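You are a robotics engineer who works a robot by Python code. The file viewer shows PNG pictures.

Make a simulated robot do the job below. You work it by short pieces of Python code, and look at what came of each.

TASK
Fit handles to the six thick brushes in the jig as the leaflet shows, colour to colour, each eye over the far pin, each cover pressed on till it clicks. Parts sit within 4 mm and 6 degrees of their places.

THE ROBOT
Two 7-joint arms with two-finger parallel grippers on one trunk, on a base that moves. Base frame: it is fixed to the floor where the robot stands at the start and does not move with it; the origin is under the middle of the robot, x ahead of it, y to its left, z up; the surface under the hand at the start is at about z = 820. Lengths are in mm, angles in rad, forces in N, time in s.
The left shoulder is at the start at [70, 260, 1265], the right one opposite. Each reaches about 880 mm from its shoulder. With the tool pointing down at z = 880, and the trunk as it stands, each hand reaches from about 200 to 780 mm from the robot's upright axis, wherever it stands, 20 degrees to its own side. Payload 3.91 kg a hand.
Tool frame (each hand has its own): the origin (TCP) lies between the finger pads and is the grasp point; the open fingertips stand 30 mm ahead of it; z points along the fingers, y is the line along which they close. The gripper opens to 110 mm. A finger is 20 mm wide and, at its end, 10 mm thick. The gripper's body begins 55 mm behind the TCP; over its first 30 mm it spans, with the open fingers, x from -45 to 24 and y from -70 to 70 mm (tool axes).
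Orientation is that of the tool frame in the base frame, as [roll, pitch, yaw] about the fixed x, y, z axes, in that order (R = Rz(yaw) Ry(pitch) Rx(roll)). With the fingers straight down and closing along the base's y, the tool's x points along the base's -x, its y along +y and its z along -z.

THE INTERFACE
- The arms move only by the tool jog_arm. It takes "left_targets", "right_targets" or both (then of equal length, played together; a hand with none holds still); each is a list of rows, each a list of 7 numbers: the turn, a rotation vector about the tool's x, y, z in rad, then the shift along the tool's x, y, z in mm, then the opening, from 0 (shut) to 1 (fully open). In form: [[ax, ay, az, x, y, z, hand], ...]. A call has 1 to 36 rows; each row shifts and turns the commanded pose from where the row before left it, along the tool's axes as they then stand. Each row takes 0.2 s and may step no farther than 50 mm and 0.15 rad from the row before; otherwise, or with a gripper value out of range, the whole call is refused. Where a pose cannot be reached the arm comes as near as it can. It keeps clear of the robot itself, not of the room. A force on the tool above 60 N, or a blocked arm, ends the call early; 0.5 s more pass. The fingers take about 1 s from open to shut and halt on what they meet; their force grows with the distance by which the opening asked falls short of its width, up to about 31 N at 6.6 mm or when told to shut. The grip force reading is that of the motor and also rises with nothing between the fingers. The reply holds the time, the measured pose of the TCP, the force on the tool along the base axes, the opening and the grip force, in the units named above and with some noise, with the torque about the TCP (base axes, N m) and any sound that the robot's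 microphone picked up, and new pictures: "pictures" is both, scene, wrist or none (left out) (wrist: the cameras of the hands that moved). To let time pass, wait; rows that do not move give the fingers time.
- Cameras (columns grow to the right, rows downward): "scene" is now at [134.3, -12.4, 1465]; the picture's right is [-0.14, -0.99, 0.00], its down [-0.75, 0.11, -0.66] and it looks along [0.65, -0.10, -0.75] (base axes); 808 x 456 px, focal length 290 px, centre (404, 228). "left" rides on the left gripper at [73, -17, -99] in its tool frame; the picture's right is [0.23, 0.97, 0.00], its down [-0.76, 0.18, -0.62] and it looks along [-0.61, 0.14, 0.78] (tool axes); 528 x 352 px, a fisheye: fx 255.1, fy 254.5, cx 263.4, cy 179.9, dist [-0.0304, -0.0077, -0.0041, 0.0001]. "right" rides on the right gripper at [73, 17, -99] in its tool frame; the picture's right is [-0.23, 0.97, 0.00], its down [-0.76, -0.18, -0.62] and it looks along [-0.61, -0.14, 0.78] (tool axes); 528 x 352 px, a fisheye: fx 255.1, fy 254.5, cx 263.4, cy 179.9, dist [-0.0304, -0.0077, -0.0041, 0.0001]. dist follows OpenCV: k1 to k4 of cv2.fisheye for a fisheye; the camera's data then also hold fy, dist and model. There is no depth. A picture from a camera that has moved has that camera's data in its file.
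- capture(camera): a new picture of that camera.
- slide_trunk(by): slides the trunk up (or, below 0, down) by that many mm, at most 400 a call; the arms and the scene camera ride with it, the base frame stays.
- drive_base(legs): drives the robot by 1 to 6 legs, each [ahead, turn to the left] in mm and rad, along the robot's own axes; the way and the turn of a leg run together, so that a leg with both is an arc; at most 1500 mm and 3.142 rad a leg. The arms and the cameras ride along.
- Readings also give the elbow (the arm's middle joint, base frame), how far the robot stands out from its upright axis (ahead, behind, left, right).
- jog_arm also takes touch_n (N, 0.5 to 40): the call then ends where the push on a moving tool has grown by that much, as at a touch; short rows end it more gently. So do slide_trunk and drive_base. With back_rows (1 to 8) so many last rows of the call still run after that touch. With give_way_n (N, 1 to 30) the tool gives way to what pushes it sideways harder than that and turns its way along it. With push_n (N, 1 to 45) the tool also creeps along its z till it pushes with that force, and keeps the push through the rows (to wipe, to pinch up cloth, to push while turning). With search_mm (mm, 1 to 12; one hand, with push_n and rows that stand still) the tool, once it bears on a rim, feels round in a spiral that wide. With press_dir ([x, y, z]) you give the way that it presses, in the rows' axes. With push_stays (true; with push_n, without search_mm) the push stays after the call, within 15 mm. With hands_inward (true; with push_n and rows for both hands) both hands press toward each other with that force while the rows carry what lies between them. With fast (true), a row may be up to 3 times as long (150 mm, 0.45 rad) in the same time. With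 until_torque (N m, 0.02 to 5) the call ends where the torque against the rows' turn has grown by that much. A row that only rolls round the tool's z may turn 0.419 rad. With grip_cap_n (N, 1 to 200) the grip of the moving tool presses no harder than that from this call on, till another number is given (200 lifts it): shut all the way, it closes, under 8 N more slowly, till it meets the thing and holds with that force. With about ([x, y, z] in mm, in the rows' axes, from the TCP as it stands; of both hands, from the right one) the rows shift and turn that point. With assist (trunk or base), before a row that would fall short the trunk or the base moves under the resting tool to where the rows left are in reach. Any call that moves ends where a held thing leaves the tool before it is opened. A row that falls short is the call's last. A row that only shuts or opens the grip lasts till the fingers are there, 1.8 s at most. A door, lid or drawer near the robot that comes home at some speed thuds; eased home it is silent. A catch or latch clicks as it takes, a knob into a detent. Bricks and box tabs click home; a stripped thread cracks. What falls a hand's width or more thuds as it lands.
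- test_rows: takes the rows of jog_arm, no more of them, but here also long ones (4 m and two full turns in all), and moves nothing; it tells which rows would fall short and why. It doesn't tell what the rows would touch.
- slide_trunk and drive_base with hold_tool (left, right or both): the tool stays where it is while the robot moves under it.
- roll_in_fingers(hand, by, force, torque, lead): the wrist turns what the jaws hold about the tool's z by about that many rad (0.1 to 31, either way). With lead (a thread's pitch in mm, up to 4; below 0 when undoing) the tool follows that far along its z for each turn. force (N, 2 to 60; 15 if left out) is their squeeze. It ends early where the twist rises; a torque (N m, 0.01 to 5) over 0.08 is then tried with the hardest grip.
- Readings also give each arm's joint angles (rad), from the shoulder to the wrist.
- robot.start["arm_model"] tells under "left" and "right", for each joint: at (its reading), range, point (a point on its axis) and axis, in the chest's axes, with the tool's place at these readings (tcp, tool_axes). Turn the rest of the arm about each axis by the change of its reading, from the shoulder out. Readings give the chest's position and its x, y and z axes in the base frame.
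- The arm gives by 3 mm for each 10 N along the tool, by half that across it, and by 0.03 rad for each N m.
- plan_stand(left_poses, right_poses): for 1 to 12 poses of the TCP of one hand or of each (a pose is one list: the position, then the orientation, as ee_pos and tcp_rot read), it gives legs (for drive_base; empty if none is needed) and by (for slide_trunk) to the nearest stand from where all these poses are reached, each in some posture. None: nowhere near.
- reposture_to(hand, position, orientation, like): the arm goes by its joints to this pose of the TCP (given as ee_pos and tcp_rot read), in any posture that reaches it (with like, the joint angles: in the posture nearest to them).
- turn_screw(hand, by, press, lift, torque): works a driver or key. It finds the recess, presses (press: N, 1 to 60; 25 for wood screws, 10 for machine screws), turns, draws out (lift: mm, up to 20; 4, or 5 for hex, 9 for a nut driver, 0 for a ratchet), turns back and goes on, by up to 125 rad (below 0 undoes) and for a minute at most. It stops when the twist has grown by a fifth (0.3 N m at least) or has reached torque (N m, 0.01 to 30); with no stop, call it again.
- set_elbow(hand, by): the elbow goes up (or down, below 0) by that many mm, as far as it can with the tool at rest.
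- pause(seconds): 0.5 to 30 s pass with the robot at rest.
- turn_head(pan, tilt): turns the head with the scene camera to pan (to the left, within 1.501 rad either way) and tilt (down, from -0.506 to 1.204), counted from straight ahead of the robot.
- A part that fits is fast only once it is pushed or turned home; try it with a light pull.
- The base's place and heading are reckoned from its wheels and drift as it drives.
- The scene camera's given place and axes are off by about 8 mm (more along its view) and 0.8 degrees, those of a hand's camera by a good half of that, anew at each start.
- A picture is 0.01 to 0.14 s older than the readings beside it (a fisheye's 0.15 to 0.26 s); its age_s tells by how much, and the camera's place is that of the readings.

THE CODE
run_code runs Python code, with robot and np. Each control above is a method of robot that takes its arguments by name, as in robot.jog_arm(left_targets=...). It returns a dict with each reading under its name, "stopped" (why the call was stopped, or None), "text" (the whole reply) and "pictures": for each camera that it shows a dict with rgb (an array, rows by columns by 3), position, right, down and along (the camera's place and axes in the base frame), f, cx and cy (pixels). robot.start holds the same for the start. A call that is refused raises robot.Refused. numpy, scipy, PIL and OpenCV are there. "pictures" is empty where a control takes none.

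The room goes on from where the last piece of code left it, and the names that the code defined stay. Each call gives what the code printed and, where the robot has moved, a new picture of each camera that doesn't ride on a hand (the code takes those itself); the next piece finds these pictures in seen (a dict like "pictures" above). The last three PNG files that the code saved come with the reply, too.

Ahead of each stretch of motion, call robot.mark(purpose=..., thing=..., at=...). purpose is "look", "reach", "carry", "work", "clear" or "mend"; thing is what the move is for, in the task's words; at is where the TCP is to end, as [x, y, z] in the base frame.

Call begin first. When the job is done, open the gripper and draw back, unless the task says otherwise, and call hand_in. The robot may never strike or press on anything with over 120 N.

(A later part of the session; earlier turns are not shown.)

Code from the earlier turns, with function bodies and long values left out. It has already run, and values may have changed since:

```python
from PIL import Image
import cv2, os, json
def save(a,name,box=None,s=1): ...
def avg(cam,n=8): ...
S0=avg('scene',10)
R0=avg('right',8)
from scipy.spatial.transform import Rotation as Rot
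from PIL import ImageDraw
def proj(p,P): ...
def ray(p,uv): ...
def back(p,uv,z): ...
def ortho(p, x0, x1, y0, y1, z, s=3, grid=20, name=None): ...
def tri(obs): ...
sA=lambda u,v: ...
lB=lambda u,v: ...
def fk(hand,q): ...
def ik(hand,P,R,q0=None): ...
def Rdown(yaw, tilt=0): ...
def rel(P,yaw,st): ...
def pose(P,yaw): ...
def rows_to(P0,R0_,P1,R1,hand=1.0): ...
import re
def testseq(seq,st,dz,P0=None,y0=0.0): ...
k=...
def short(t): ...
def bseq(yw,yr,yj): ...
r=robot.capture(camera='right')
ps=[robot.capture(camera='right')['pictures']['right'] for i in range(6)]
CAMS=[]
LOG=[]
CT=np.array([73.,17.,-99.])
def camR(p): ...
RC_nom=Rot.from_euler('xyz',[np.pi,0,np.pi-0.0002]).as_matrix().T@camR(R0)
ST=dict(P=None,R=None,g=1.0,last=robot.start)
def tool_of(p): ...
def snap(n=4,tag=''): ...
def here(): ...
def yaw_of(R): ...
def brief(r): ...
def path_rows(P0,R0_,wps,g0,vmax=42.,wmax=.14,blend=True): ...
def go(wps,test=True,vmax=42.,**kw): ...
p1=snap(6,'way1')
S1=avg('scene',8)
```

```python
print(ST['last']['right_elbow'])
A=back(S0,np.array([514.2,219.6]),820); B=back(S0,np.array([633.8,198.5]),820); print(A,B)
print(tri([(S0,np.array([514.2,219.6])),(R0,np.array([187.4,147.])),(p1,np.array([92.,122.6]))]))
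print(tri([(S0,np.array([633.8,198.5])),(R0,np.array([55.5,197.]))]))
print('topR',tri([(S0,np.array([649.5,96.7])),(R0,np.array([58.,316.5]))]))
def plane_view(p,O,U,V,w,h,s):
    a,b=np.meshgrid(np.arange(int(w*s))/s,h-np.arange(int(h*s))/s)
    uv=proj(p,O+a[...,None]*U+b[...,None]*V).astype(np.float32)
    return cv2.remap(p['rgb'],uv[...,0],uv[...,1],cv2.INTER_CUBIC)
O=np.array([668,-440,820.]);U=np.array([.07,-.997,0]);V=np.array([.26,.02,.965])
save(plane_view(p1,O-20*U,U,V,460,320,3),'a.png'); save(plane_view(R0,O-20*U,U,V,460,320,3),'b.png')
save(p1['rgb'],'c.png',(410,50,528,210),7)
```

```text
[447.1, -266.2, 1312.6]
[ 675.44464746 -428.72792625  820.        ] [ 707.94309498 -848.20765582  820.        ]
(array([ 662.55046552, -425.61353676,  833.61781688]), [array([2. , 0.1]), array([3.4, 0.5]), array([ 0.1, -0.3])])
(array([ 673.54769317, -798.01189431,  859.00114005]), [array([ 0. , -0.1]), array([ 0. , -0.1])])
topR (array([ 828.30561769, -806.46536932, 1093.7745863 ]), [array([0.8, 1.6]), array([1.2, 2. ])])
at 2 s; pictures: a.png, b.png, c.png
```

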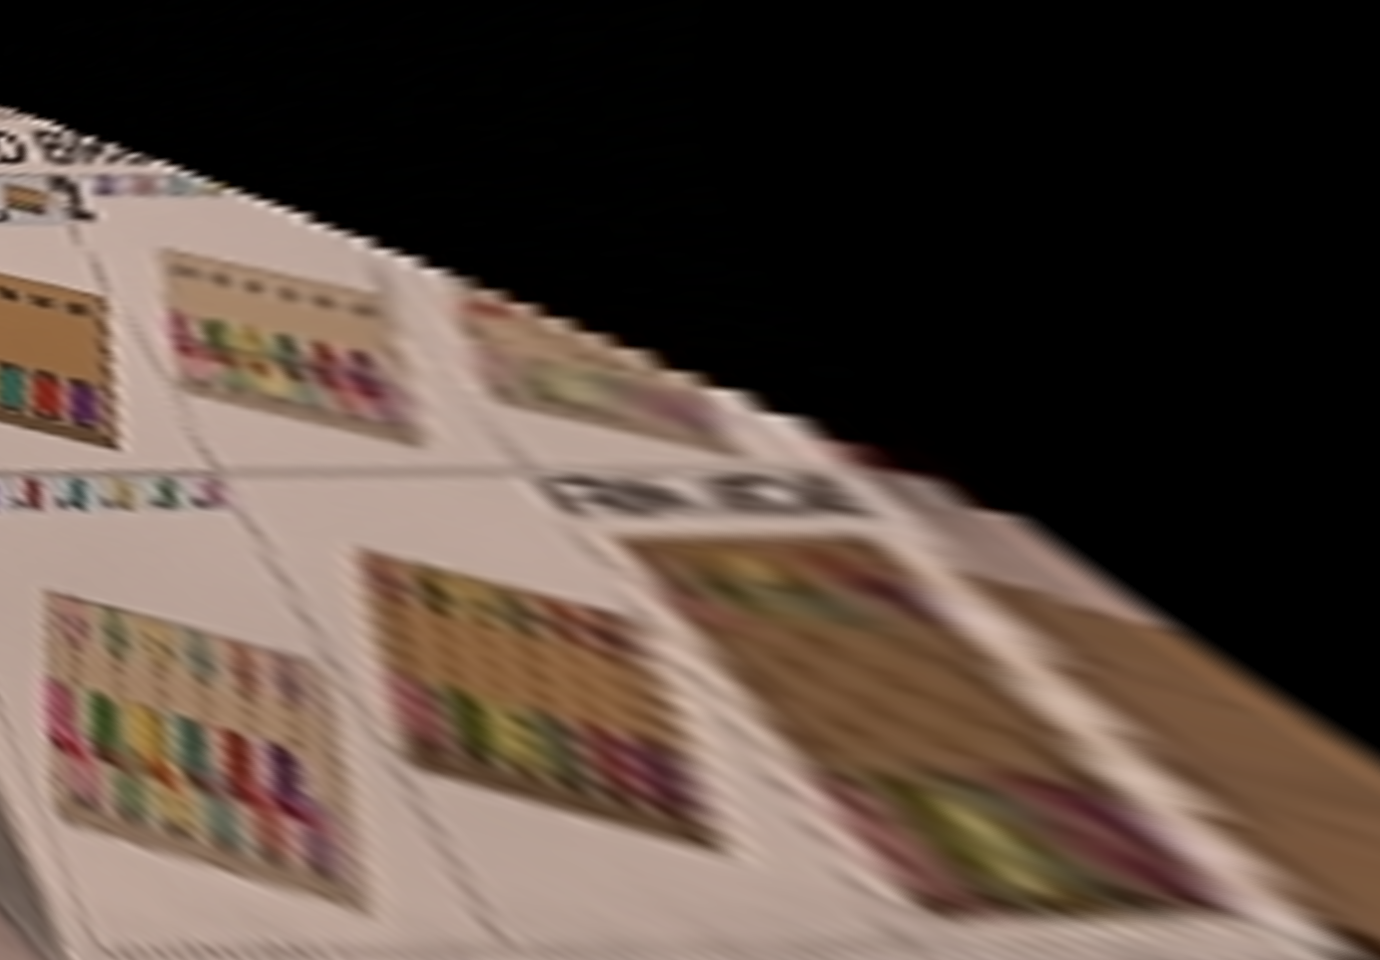

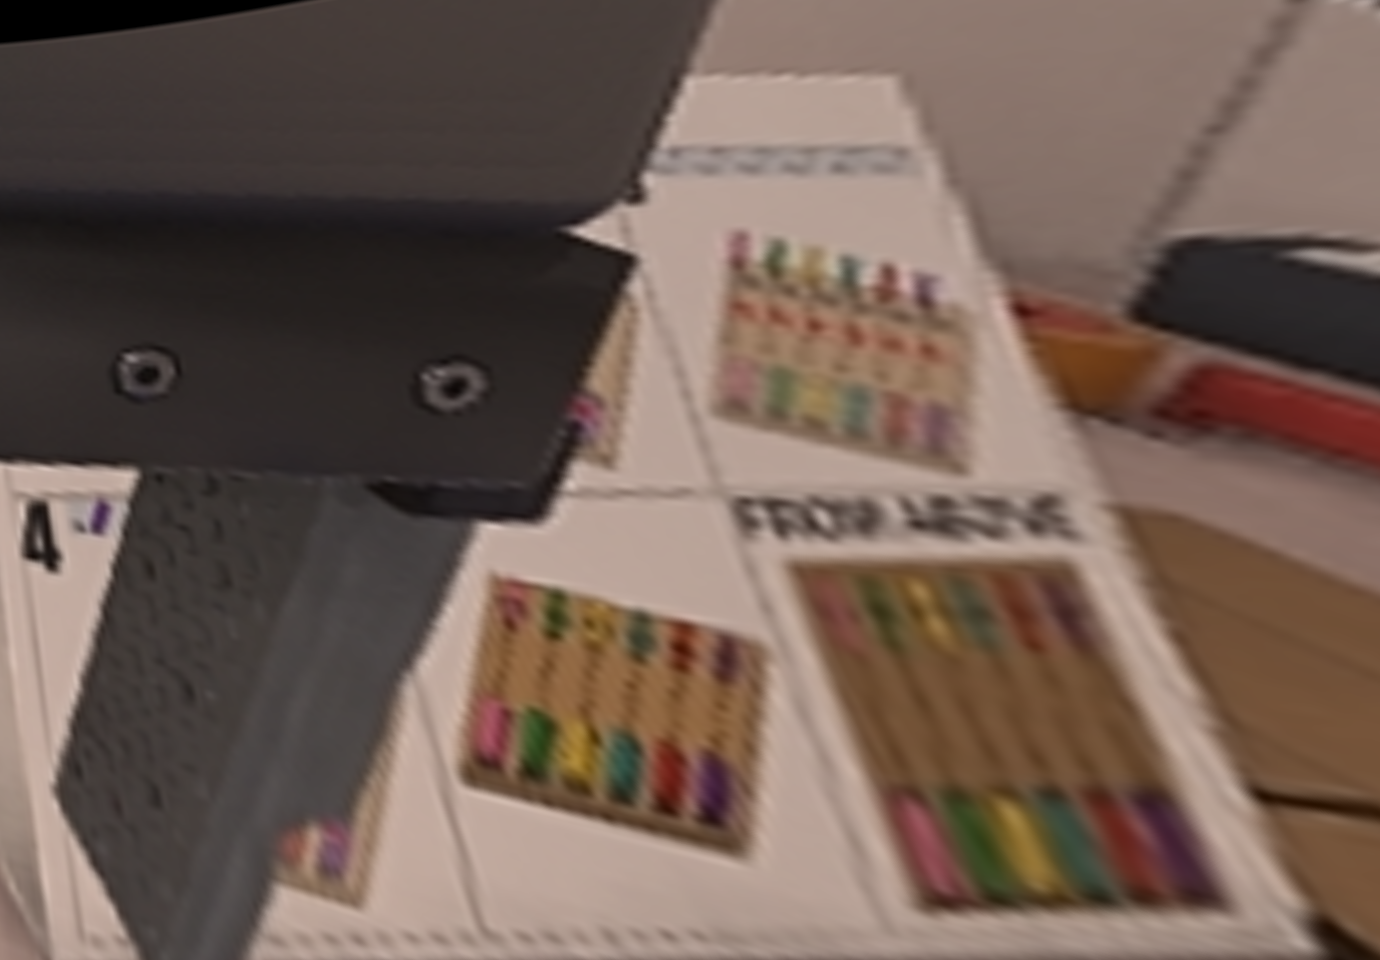

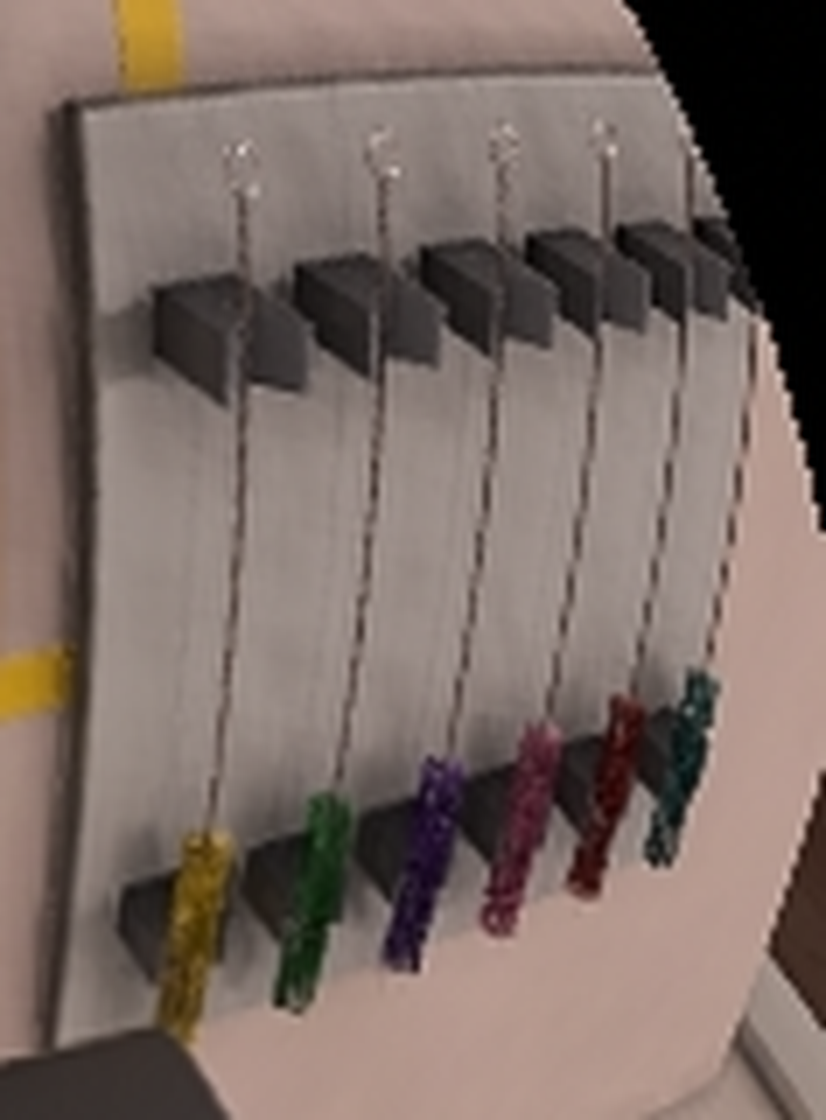

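```python
robot.mark(purpose='reach',thing='purple lower handle half',at=[770,-190,1000])
r=brief(robot.drive_base(legs=[[90,0]])); print(r['robot x, y, heading'],r['stands out'])
p2=snap(6,'way2'); S2=avg('scene',8); L2=avg('left',4)
print(tool_of(p2)[0], S2['position'])
save(p2['rgb'],'a.png',None,2.5); save(S2['rgb'],'b.png',(190,260,670,456),3); save(L2['rgb'],'c.png',(0,0,528,150),2.8)
```

```text
t 3.4 stop None ee [767.0, -190.8, 1001.2] [-3.14, 0.002, 3.141] F [0.3, -0.8, 0.3] T [-0.02, -0.01, -0.02] w 41.9 gf 0.1 q [1.74, 0.08, -2.197, 0.808, -1.222, 0.536, 2.34] chest [90.8, -0.3, 1265.8]
[92.1, 1.1, -0.002] [731.0, 284.0, 428.0, 350.0]
[ 767.28281726 -191.55914243 1001.35882266] [ 223.7  -12.7 1465.1]
at 3 s; pictures: scene, a.png, b.png, c.png
```

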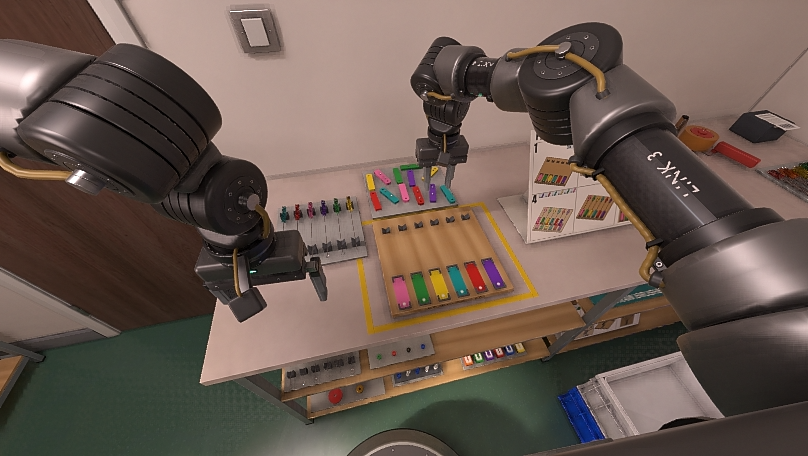

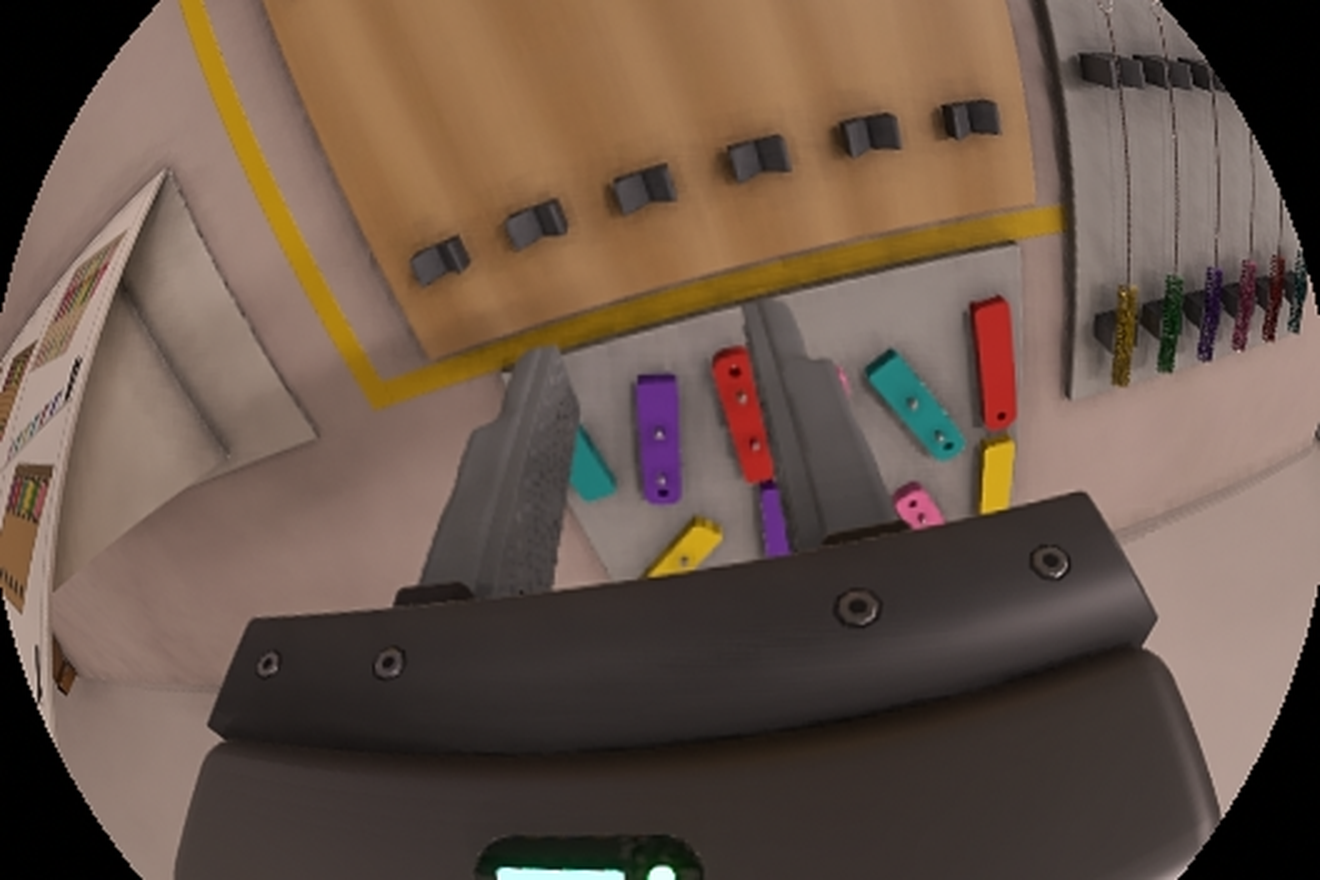

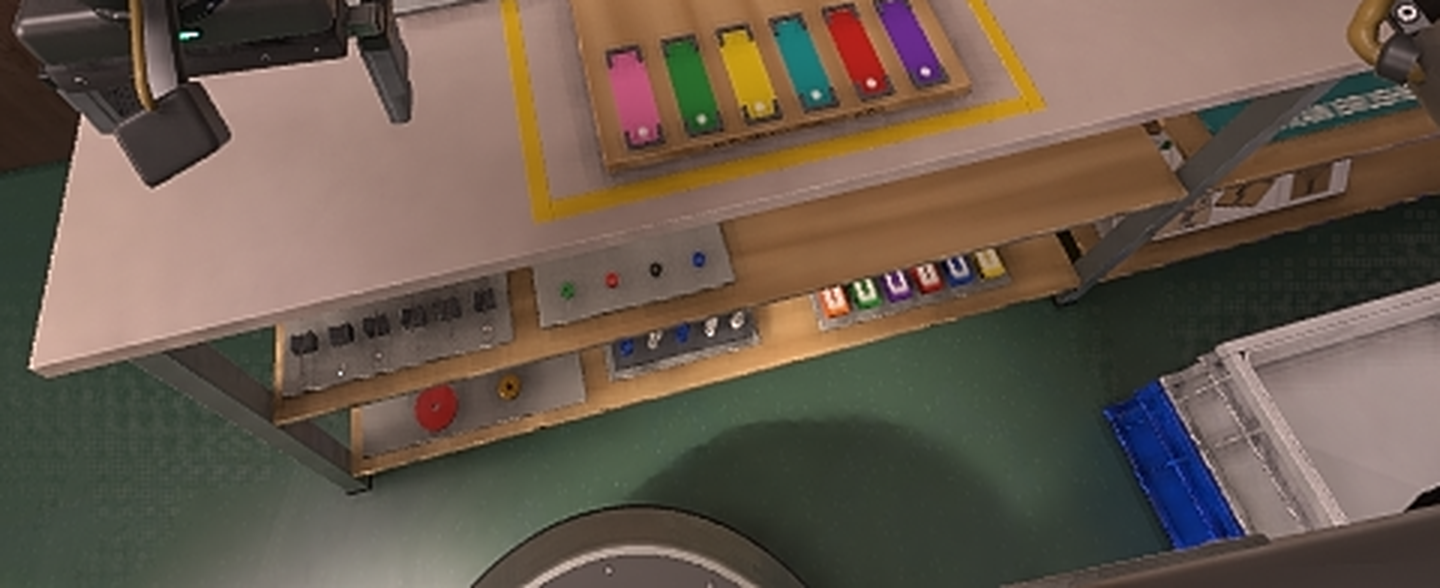

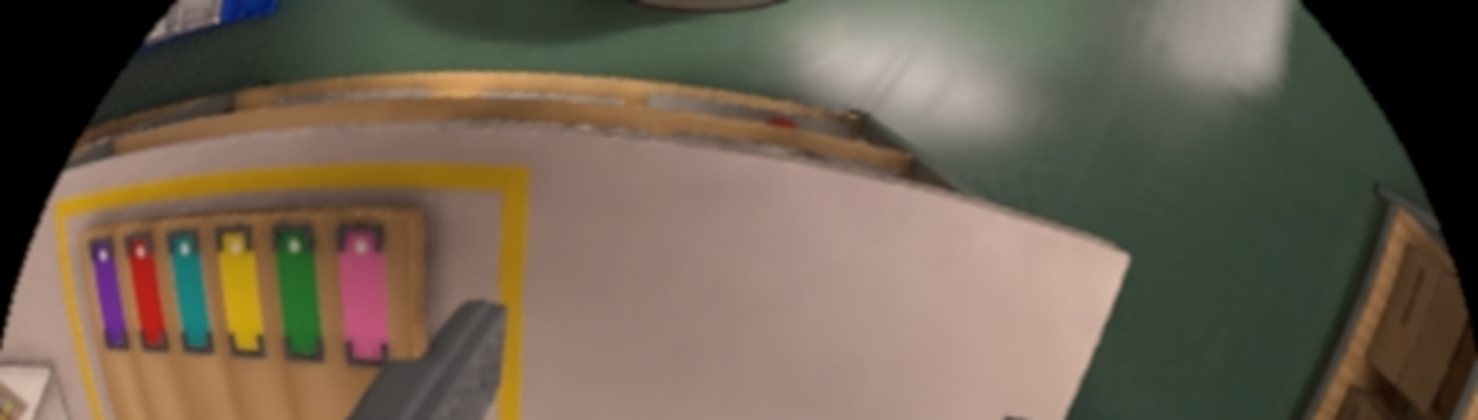

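```python
for z in (150,250):
    print(z,'shelf',back(S2,sA(640,406),z).round(),'base',back(S2,sA(640,505),z).round(),'| L',back(L2,lB(640,77),z).round(),back(L2,lB(680,8),z).round())
print('shelf corner',tri([(S0,sA(357,398)),(S2,sA(353,476))]))
print('shelf1 corner',tri([(S0,sA(283,329)),(S2,sA(274,424))]))
print('table corner',tri([(S0,sA(68,232)),(S2,sA(28,368))]))
print('table edge',back(S2,sA(640,229),820),back(L2,lB(640,128),820))
print('table back edge',back(p2,np.array([[1130,540],[1310,450],[120,685],[200,690]])/2.5,820).round())
print('back edge scene',back(S2,np.array([[300,173.],[380,163],[500,146]]),820).round())
save(S2['rgb'],'a.png',(220,130,540,230),4.5)
save(S2['rgb'],'b.png',(355,150,475,225),11)
```

```text
150 shelf [481. -46. 150.] base [373. -30. 150.] | L [473.  -7. 150.] [360.  26. 150.]
250 shelf [462. -43. 250.] base [362. -29. 250.] | L [464.   5. 250.] [362.  34. 250.]
shelf corner (array([460.66215893, 333.80323004, 127.88219209]), [array([ 0.1, -0. ]), array([-0.1,  0. ])])
shelf1 corner (array([459.58350942, 331.73218521, 456.11130791]), [array([ 0.3, -0. ]), array([-0.4,  0.1])])
table corner (array([428.12623842, 366.51559627, 833.23443806]), [array([-0.1, -0. ]), array([0.1, 0. ])])
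table edge [465.01930335 -45.69513429 820.        ] [440.81167627  74.7533469  820.        ]
table back edge [[ 1098.   139.   820.]
 [ 1063.   419.   820.]
 [ 1190. -1184.   820.]
 [ 1169.  -901.   820.]]
back edge scene [[1090.  232.  820.]
 [1107.  -54.  820.]
 [1148. -529.  820.]]
at 3 s; pictures: a.png, b.png
```

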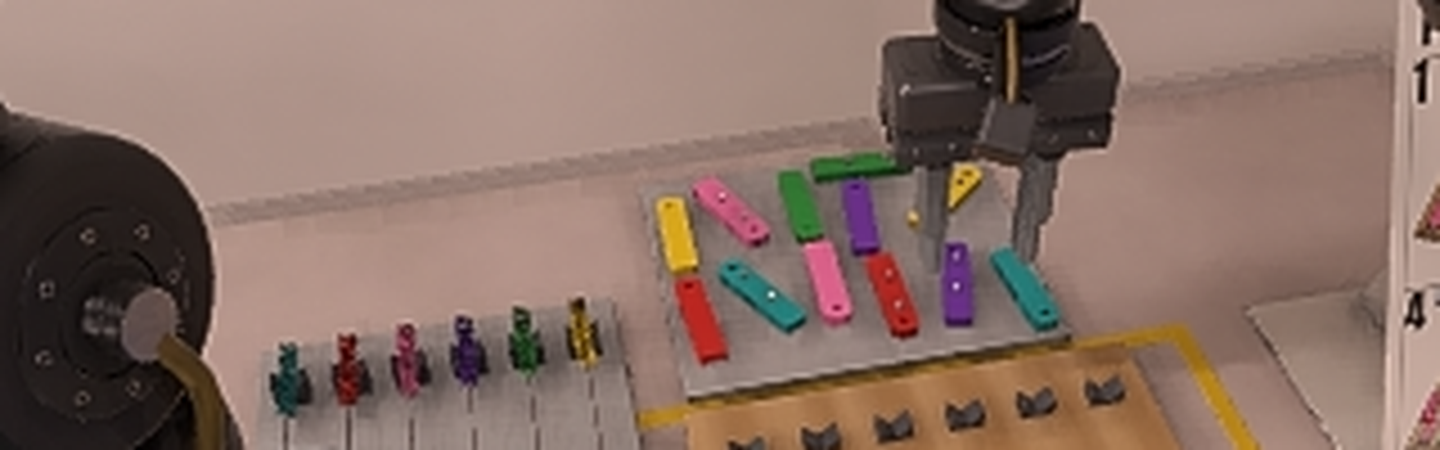

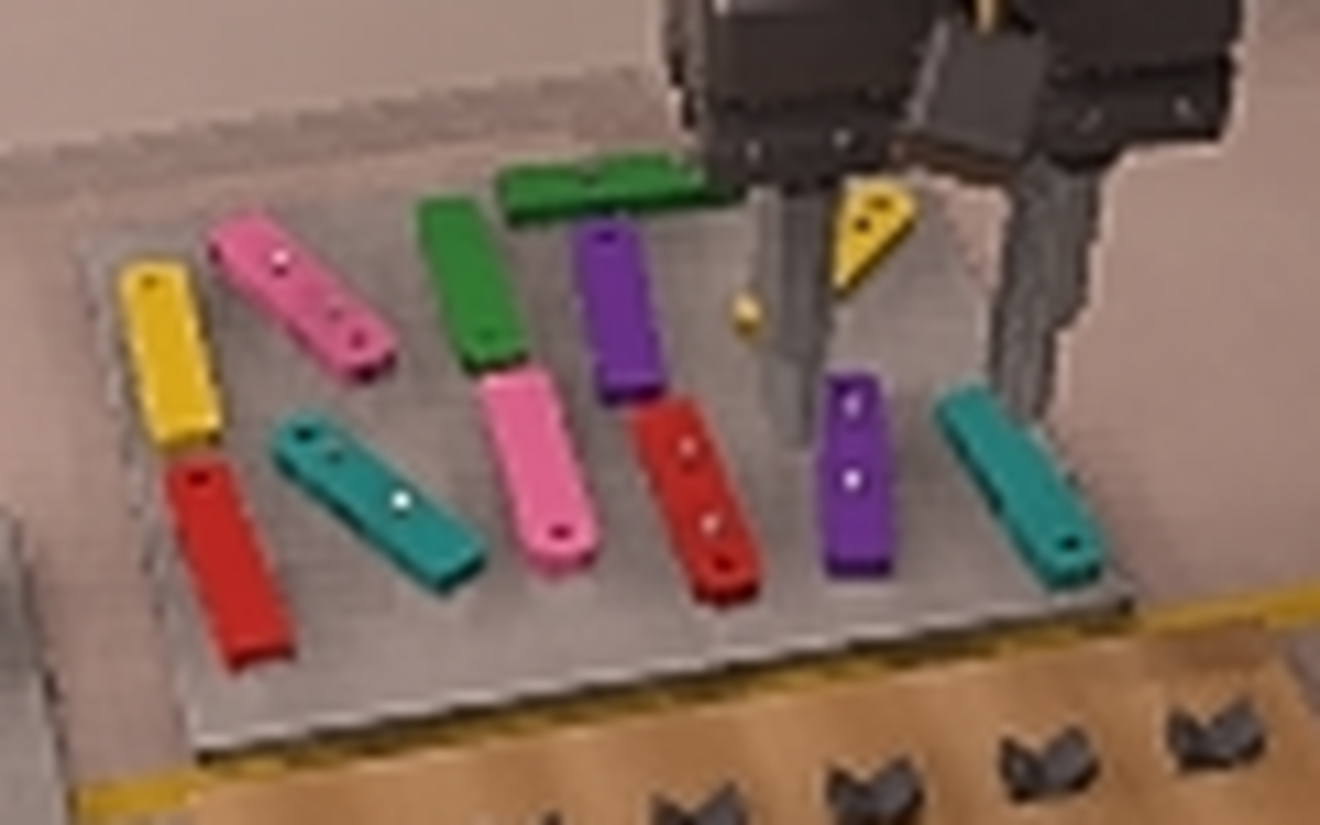

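```python
# emulate the end of the drive from the present stand
P,R=here(); b=np.array([90.5,0,0])
p,y=rel(P,0.0,(162,39,1.0))
print(robot.test_rows(right_targets=[[float(v) for v in rows_to(P,R,np.array(p)+b,Rdown(y),.38)[0]]])['text'])
robot.mark(purpose='reach',thing='purple lower handle half',at=[767,-191,1001])
r=brief(robot.drive_base(legs=[[86,1.0]],hold_tool='right')); print(r['robot x, y, heading'],r['stands out'],r['right_elbow'],r['chest axes'])
p3=snap(6,'way3'); print(tool_of(p3))
save(p3['rgb'],'a.png',None,2.5)
```

```text
right hand would fall short: row 1 (row 1: joint 5, 7 at its end (1 is at the shoulder); short by 409.0 mm and 0.576 rad; another posture of the arm reaches the last pose; with assist the robot looks for a place from which the rows are in reach)
t 9.0 stop None ee [767.8, -193.9, 1001.3] [-3.14, 0.002, 3.139] F [-1.2, -0.3, -0.1] T [0.0, 0.01, 0.02] w 41.9 gf 0.1 q [1.967, 1.286, -2.082, 1.895, -1.414, 0.059, 2.744] chest [139.0, 14.6, 1265.9]
   >> ['cut short: leg 1']
[141.1, 13.5, 0.58] [495.0, 284.0, 428.0, 691.0] [644.0, -390.2, 1300.9] [[0.8345, 0.5511, -0.0001], [-0.5511, 0.8345, 0.0004], [0.0003, -0.0003, 1.0]]
(array([ 768.75214942, -194.49024707, 1001.0063057 ]), array([[-0.9999919 ,  0.00384366,  0.00119276],
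       [ 0.00384234,  0.999992  , -0.00111003],
       [-0.00119701, -0.00110543, -0.99999867]]))
at 9 s; pictures: scene, a.png
```

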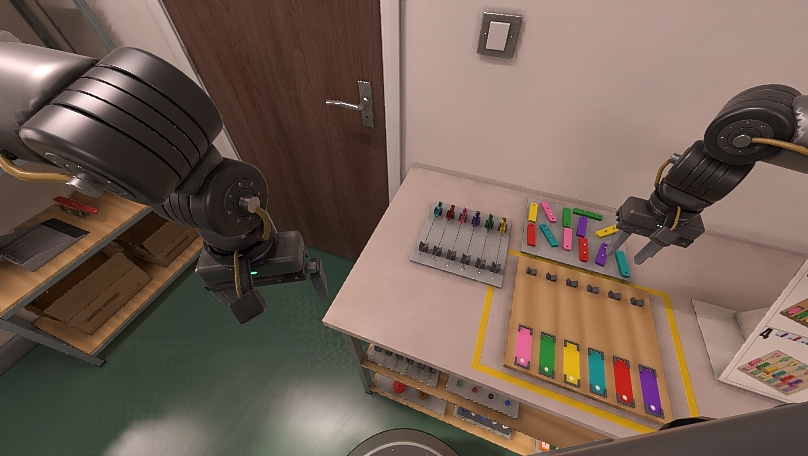

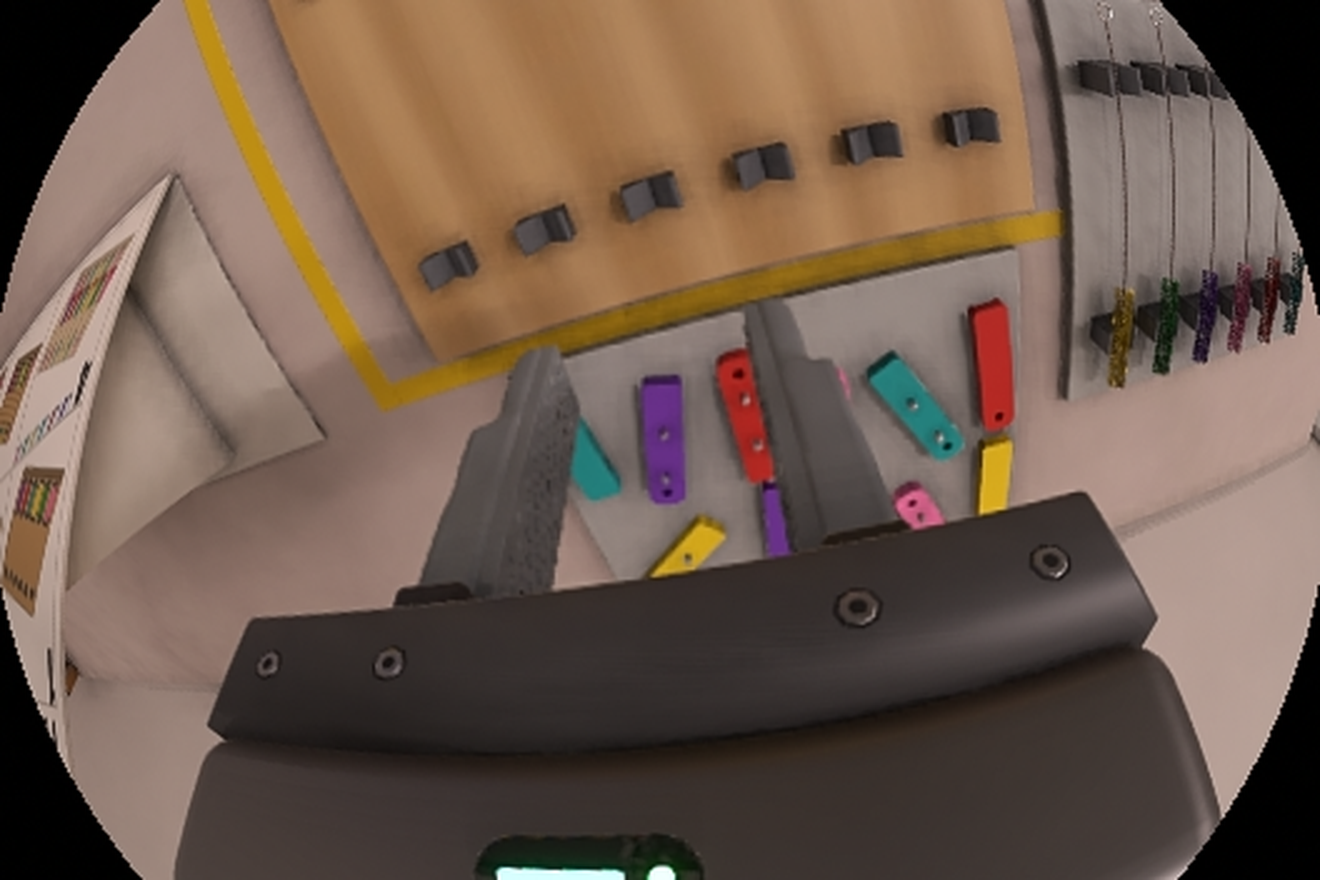

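```python
def zoom(p,c,h=20,s=16,marks=None,gain=1.0,w=None,ticks=True):
    w=w or h
    x0,y0=int(round(c[0]))-w,int(round(c[1]))-h
    rgb=p['rgb'] if isinstance(p,dict) else p
    M=np.array([[s,0,-x0*s],[0,s,-y0*s]],float)
    im=cv2.warpAffine(rgb,M,(2*w*s,2*h*s),flags=cv2.INTER_CUBIC)
    im=np.clip(im.astype(float)*gain,0,255).astype(np.uint8)
    I=Image.fromarray(im);D=ImageDraw.Draw(I,'RGBA')
    st=5 if s>=10 else 10
    if ticks:
        for u in range((x0//st+1)*st,x0+2*w,st): D.line([((u-x0)*s,0),((u-x0)*s,8)],fill=(255,255,0,255));D.text(((u-x0)*s-8,9),str(u),fill=(255,255,0,255))
        for v in range((y0//st+1)*st,y0+2*h,st): D.line([(0,(v-y0)*s),(8,(v-y0)*s)],fill=(255,255,0,255));D.text((10,(v-y0)*s-5),str(v),fill=(255,255,0,255))
    for m in (marks or []):
        m=np.atleast_2d(m); pts=[((a-x0)*s,(b-y0)*s) for a,b in m]
        if len(pts)==1: D.ellipse([pts[0][0]-2,pts[0][1]-2,pts[0][0]+2,pts[0][1]+2],fill=(0,255,255,255))
        else: D.line(pts,fill=(0,255,255,170))
    return np.array(I)
def tile(ims,name,nc=None):
    nc=nc or len(ims); H=max(i.shape[0] for i in ims);W=max(i.shape[1] for i in ims); nr=-(-len(ims)//nc)
    out=np.zeros((nr*(H+4),nc*(W+4),3),np.uint8)
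    for k,i in enumerate(ims): out[k//nc*(H+4):k//nc*(H+4)+i.shape[0],k%nc*(W+4):k%nc*(W+4)+i.shape[1]]=i
    Image.fromarray(out).save(name)
R0.update(w=110.1,tag='start')
def toolcam(RC=None,C=None):
    RC=RC_nom if RC is None else RC; C=CT if C is None else C
    return dict(position=np.array(C),right=RC[:,0],down=RC[:,1],along=RC[:,2],f=255.1,fy=254.5,cx=263.4,cy=179.9,dist=R0['dist'],model='fisheye')
def fing(w,sg):
    y=sg*w/2; return [np.array([[10,y,z] for z in np.linspace(-10,30,9)]+[[-10,y,z] for z in np.linspace(30,-10,9)]),np.array([[10,y,30],[10,y+sg*10,30]])]
tc=toolcam(); ims=[]
for p in (R0,p1):
    for sg in (-1,1):
        ims.append(zoom(p,proj(tc,np.array([2,sg*(p['w']/2+3),27.])),26,13,[proj(tc,f) for f in fing(p['w'],sg)],1.6))
tile(ims,'a.png',2)
```

```text
at 9 s; pictures: a.png
```

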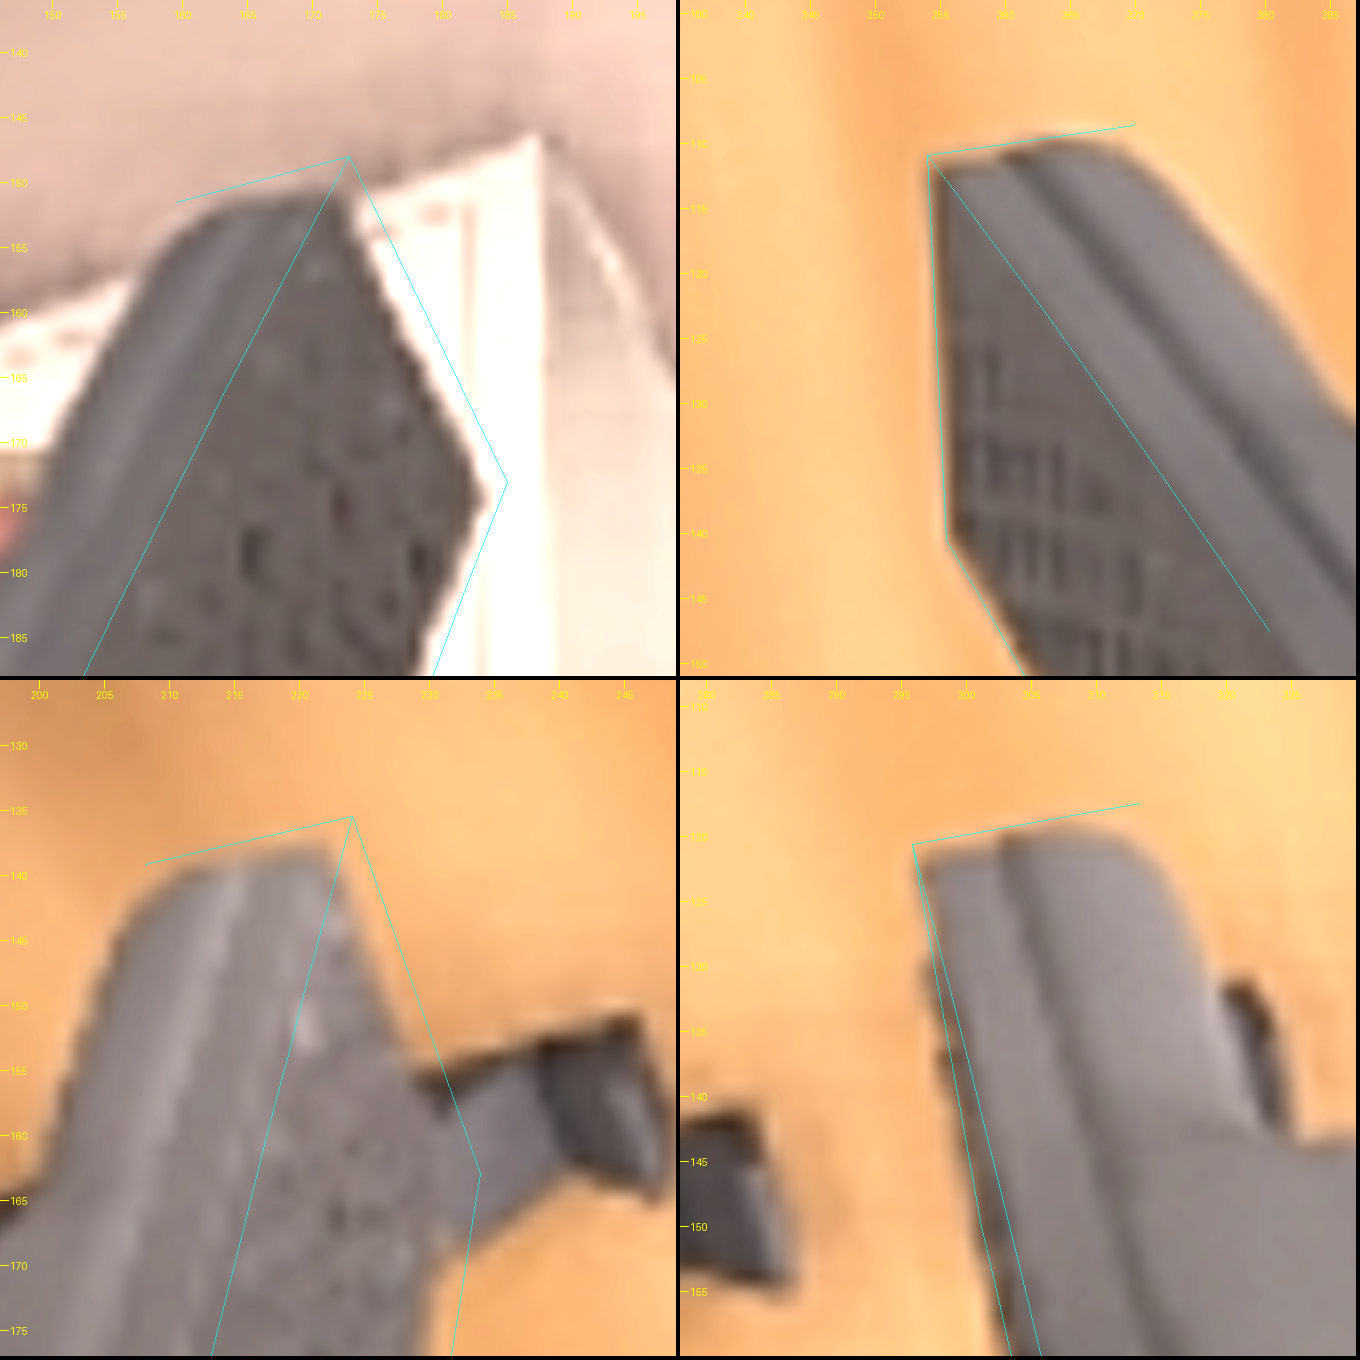

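```python
CAL=dict(dr=np.zeros(3),dt=np.zeros(3))
def cam(p,cal=None,dP=None):
    cal=cal or CAL
    P,R=tool_of(p)
    if 'T' in p: P=p['T'][:3,:3]@P+p['T'][:3,3]; R=p['T'][:3,:3]@R
    if dP is not None: P=P+dP
    RC=R@Rot.from_rotvec(cal['dr']).as_matrix()@RC_nom
    q=dict(p); q.update(position=P+R@(CT+cal['dt']),right=RC[:,0],down=RC[:,1],along=RC[:,2]); return q
def blob(p,uv,rad=4,sign=-1,ch=None):
    im=p['rgb'].astype(float)
    g=im.mean(2) if ch is None else im@np.array(ch,float)
    uv=np.array(uv,float)
    for it in range(6):
        x0,y0=np.round(uv).astype(int); r=int(rad*1.8)+1
        ys,xs=np.mgrid[max(0,y0-r):y0+r+1,max(0,x0-r):x0+r+1]; G=g[ys,xs]*sign
        d=np.hypot(xs-uv[0],ys-uv[1]); bg=np.median(G[(d>rad)&(d<rad*1.4+.5)]); pk=G[d<rad].max()
        w=np.clip((G-bg)/(pk-bg+1e-6)-.25,0,.5)*np.clip(rad+.5-d,0,1)
        uv=np.array([(w*xs).sum(),(w*ys).sum()])/w.sum()
    return uv
obs={'dotP':[(R0,blob(R0,(246.7,57.3),5,1,[0,1,0])),(p1,blob(p1,(129.5,6),5,1,[0,1,0]))],
'hRedB':[(R0,blob(R0,(354.5,209),2.5)),(p1,blob(p1,(304,198.5),2.5)),(p2,blob(p2,(293.5,148.5),3))],
'hTealC':[(R0,blob(R0,(306,215.5),2.5)),(p1,blob(p1,(236,209),2.5))]}
for k,o in obs.items(): print(k,[u.round(1) for _,u in o],tri(o[:2]),tri(o[1:]) if len(o)>2 else '')
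ortho(p3,820,1000,-300,10,835,4.5,20,'a.png');ortho(p2,820,1000,-300,10,835,4.5,20,'b.png');
```

```text
dotP [array([246.4,  57. ]), array([129.7,   5.8])] (array([ 547.90475671, -304.13397465,  838.78749297]), [array([-0.2,  0.3]), array([ 0.2, -0.4])]) 
hRedB [array([354.6, 210. ]), array([303.8, 195.2]), array([293.6, 148.5])] (array([ 845.49517981, -174.39375566,  847.28288881]), [array([ 0.6, -2.2]), array([-0.9,  3. ])]) (array([ 880.65370955, -174.43474437,  803.76879552]), [array([-1.3,  0.3]), array([ 1.4, -0.3])])
hTealC [array([305.2, 217.2]), array([236.6, 210. ])] (array([ 852.99072106, -271.16990159,  840.70703875]), [array([0., 0.]), array([-0., -0.])])
at 9 s; pictures: a.png, b.png
```

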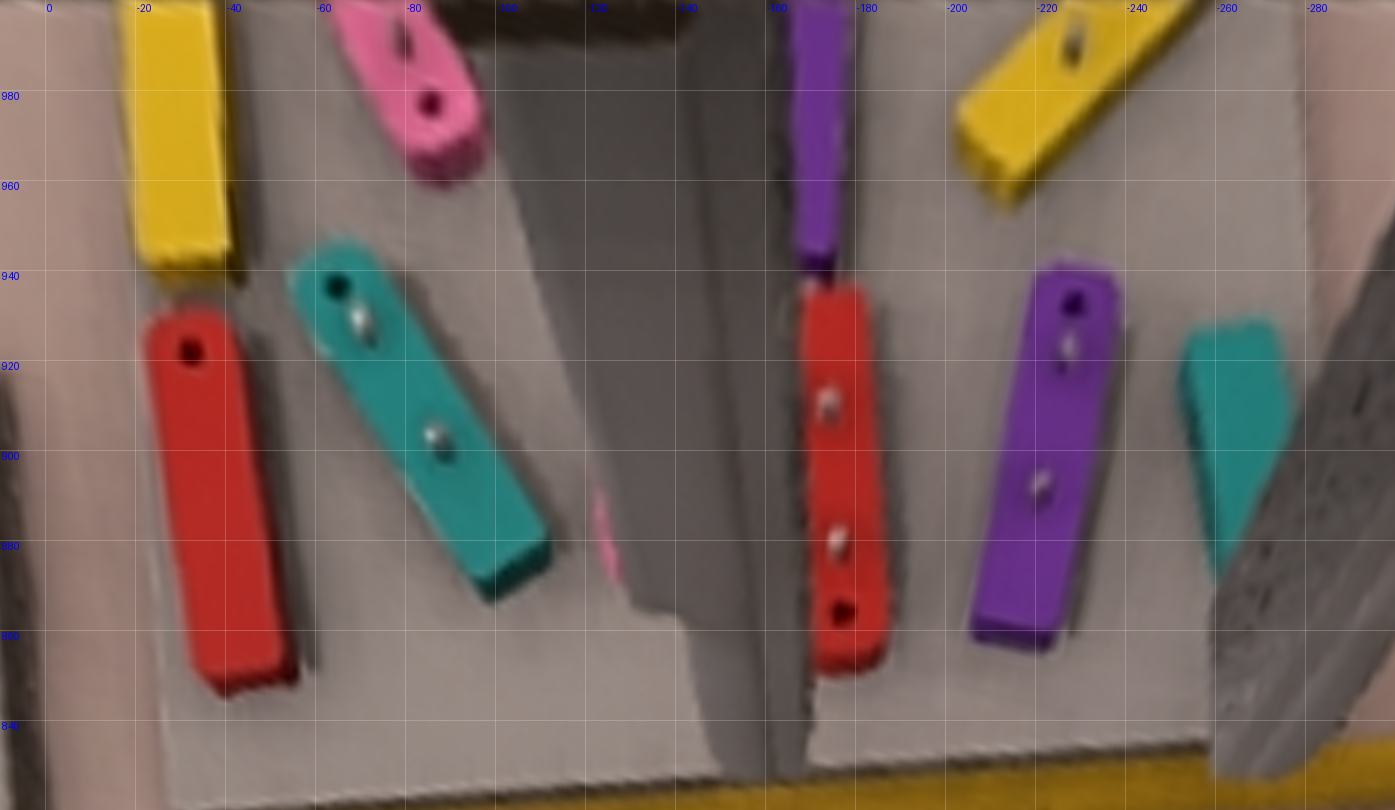

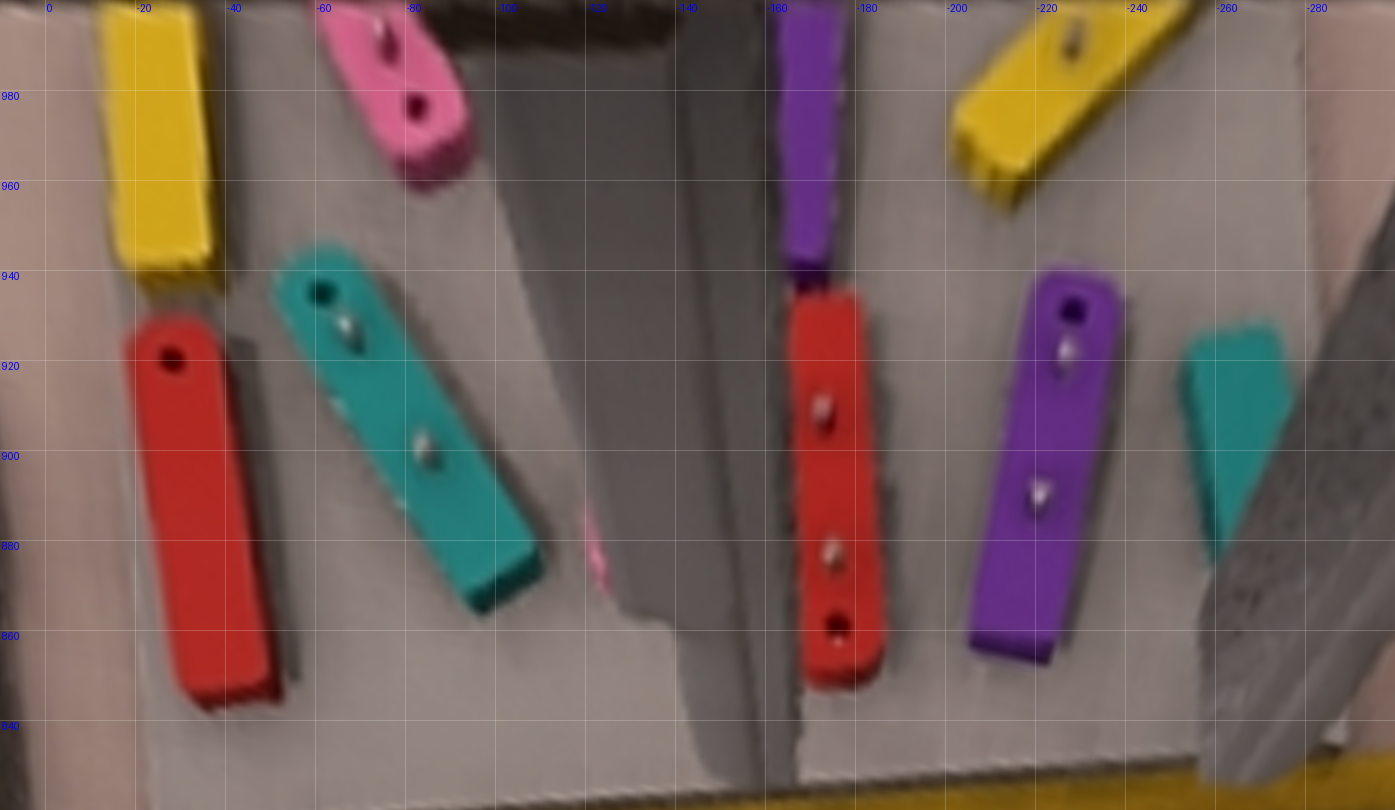

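```python
robot.mark(purpose='reach',thing='purple lower handle half',at=[900,-222,905])
r=go([([900,-222,905],-.18,.34)])
if r:
    p4=snap(8,'hover purpleB'); save(p4['rgb'],'a.png',None,2.5)
    ortho(cam(p4),820,980,-300,-120,836,6,10,'b.png'); print(r['right_elbow'])
```

```text
t 10.4 stop None ee [897.5, -221.6, 904.8] [-3.141, 0.001, 2.962] F [-0.4, -0.1, 0.4] T [0.01, 0.01, 0.01] w 37.8 gf 0.0 q [1.627, 1.031, -2.129, 1.121, -1.115, 0.237, 2.471] chest [138.5, 14.9, 1265.9]
   >> ["right joints allow a turn about the tool's z of: [0.698, -5.585]"]
   cam-derived [ 899.  -222.   903.4] -0.1814 zaxis [ 0.0019 -0.0026 -1.    ] rows 5
[691.1, -304.5, 1264.3]
at 10 s; pictures: scene, a.png, b.png
```

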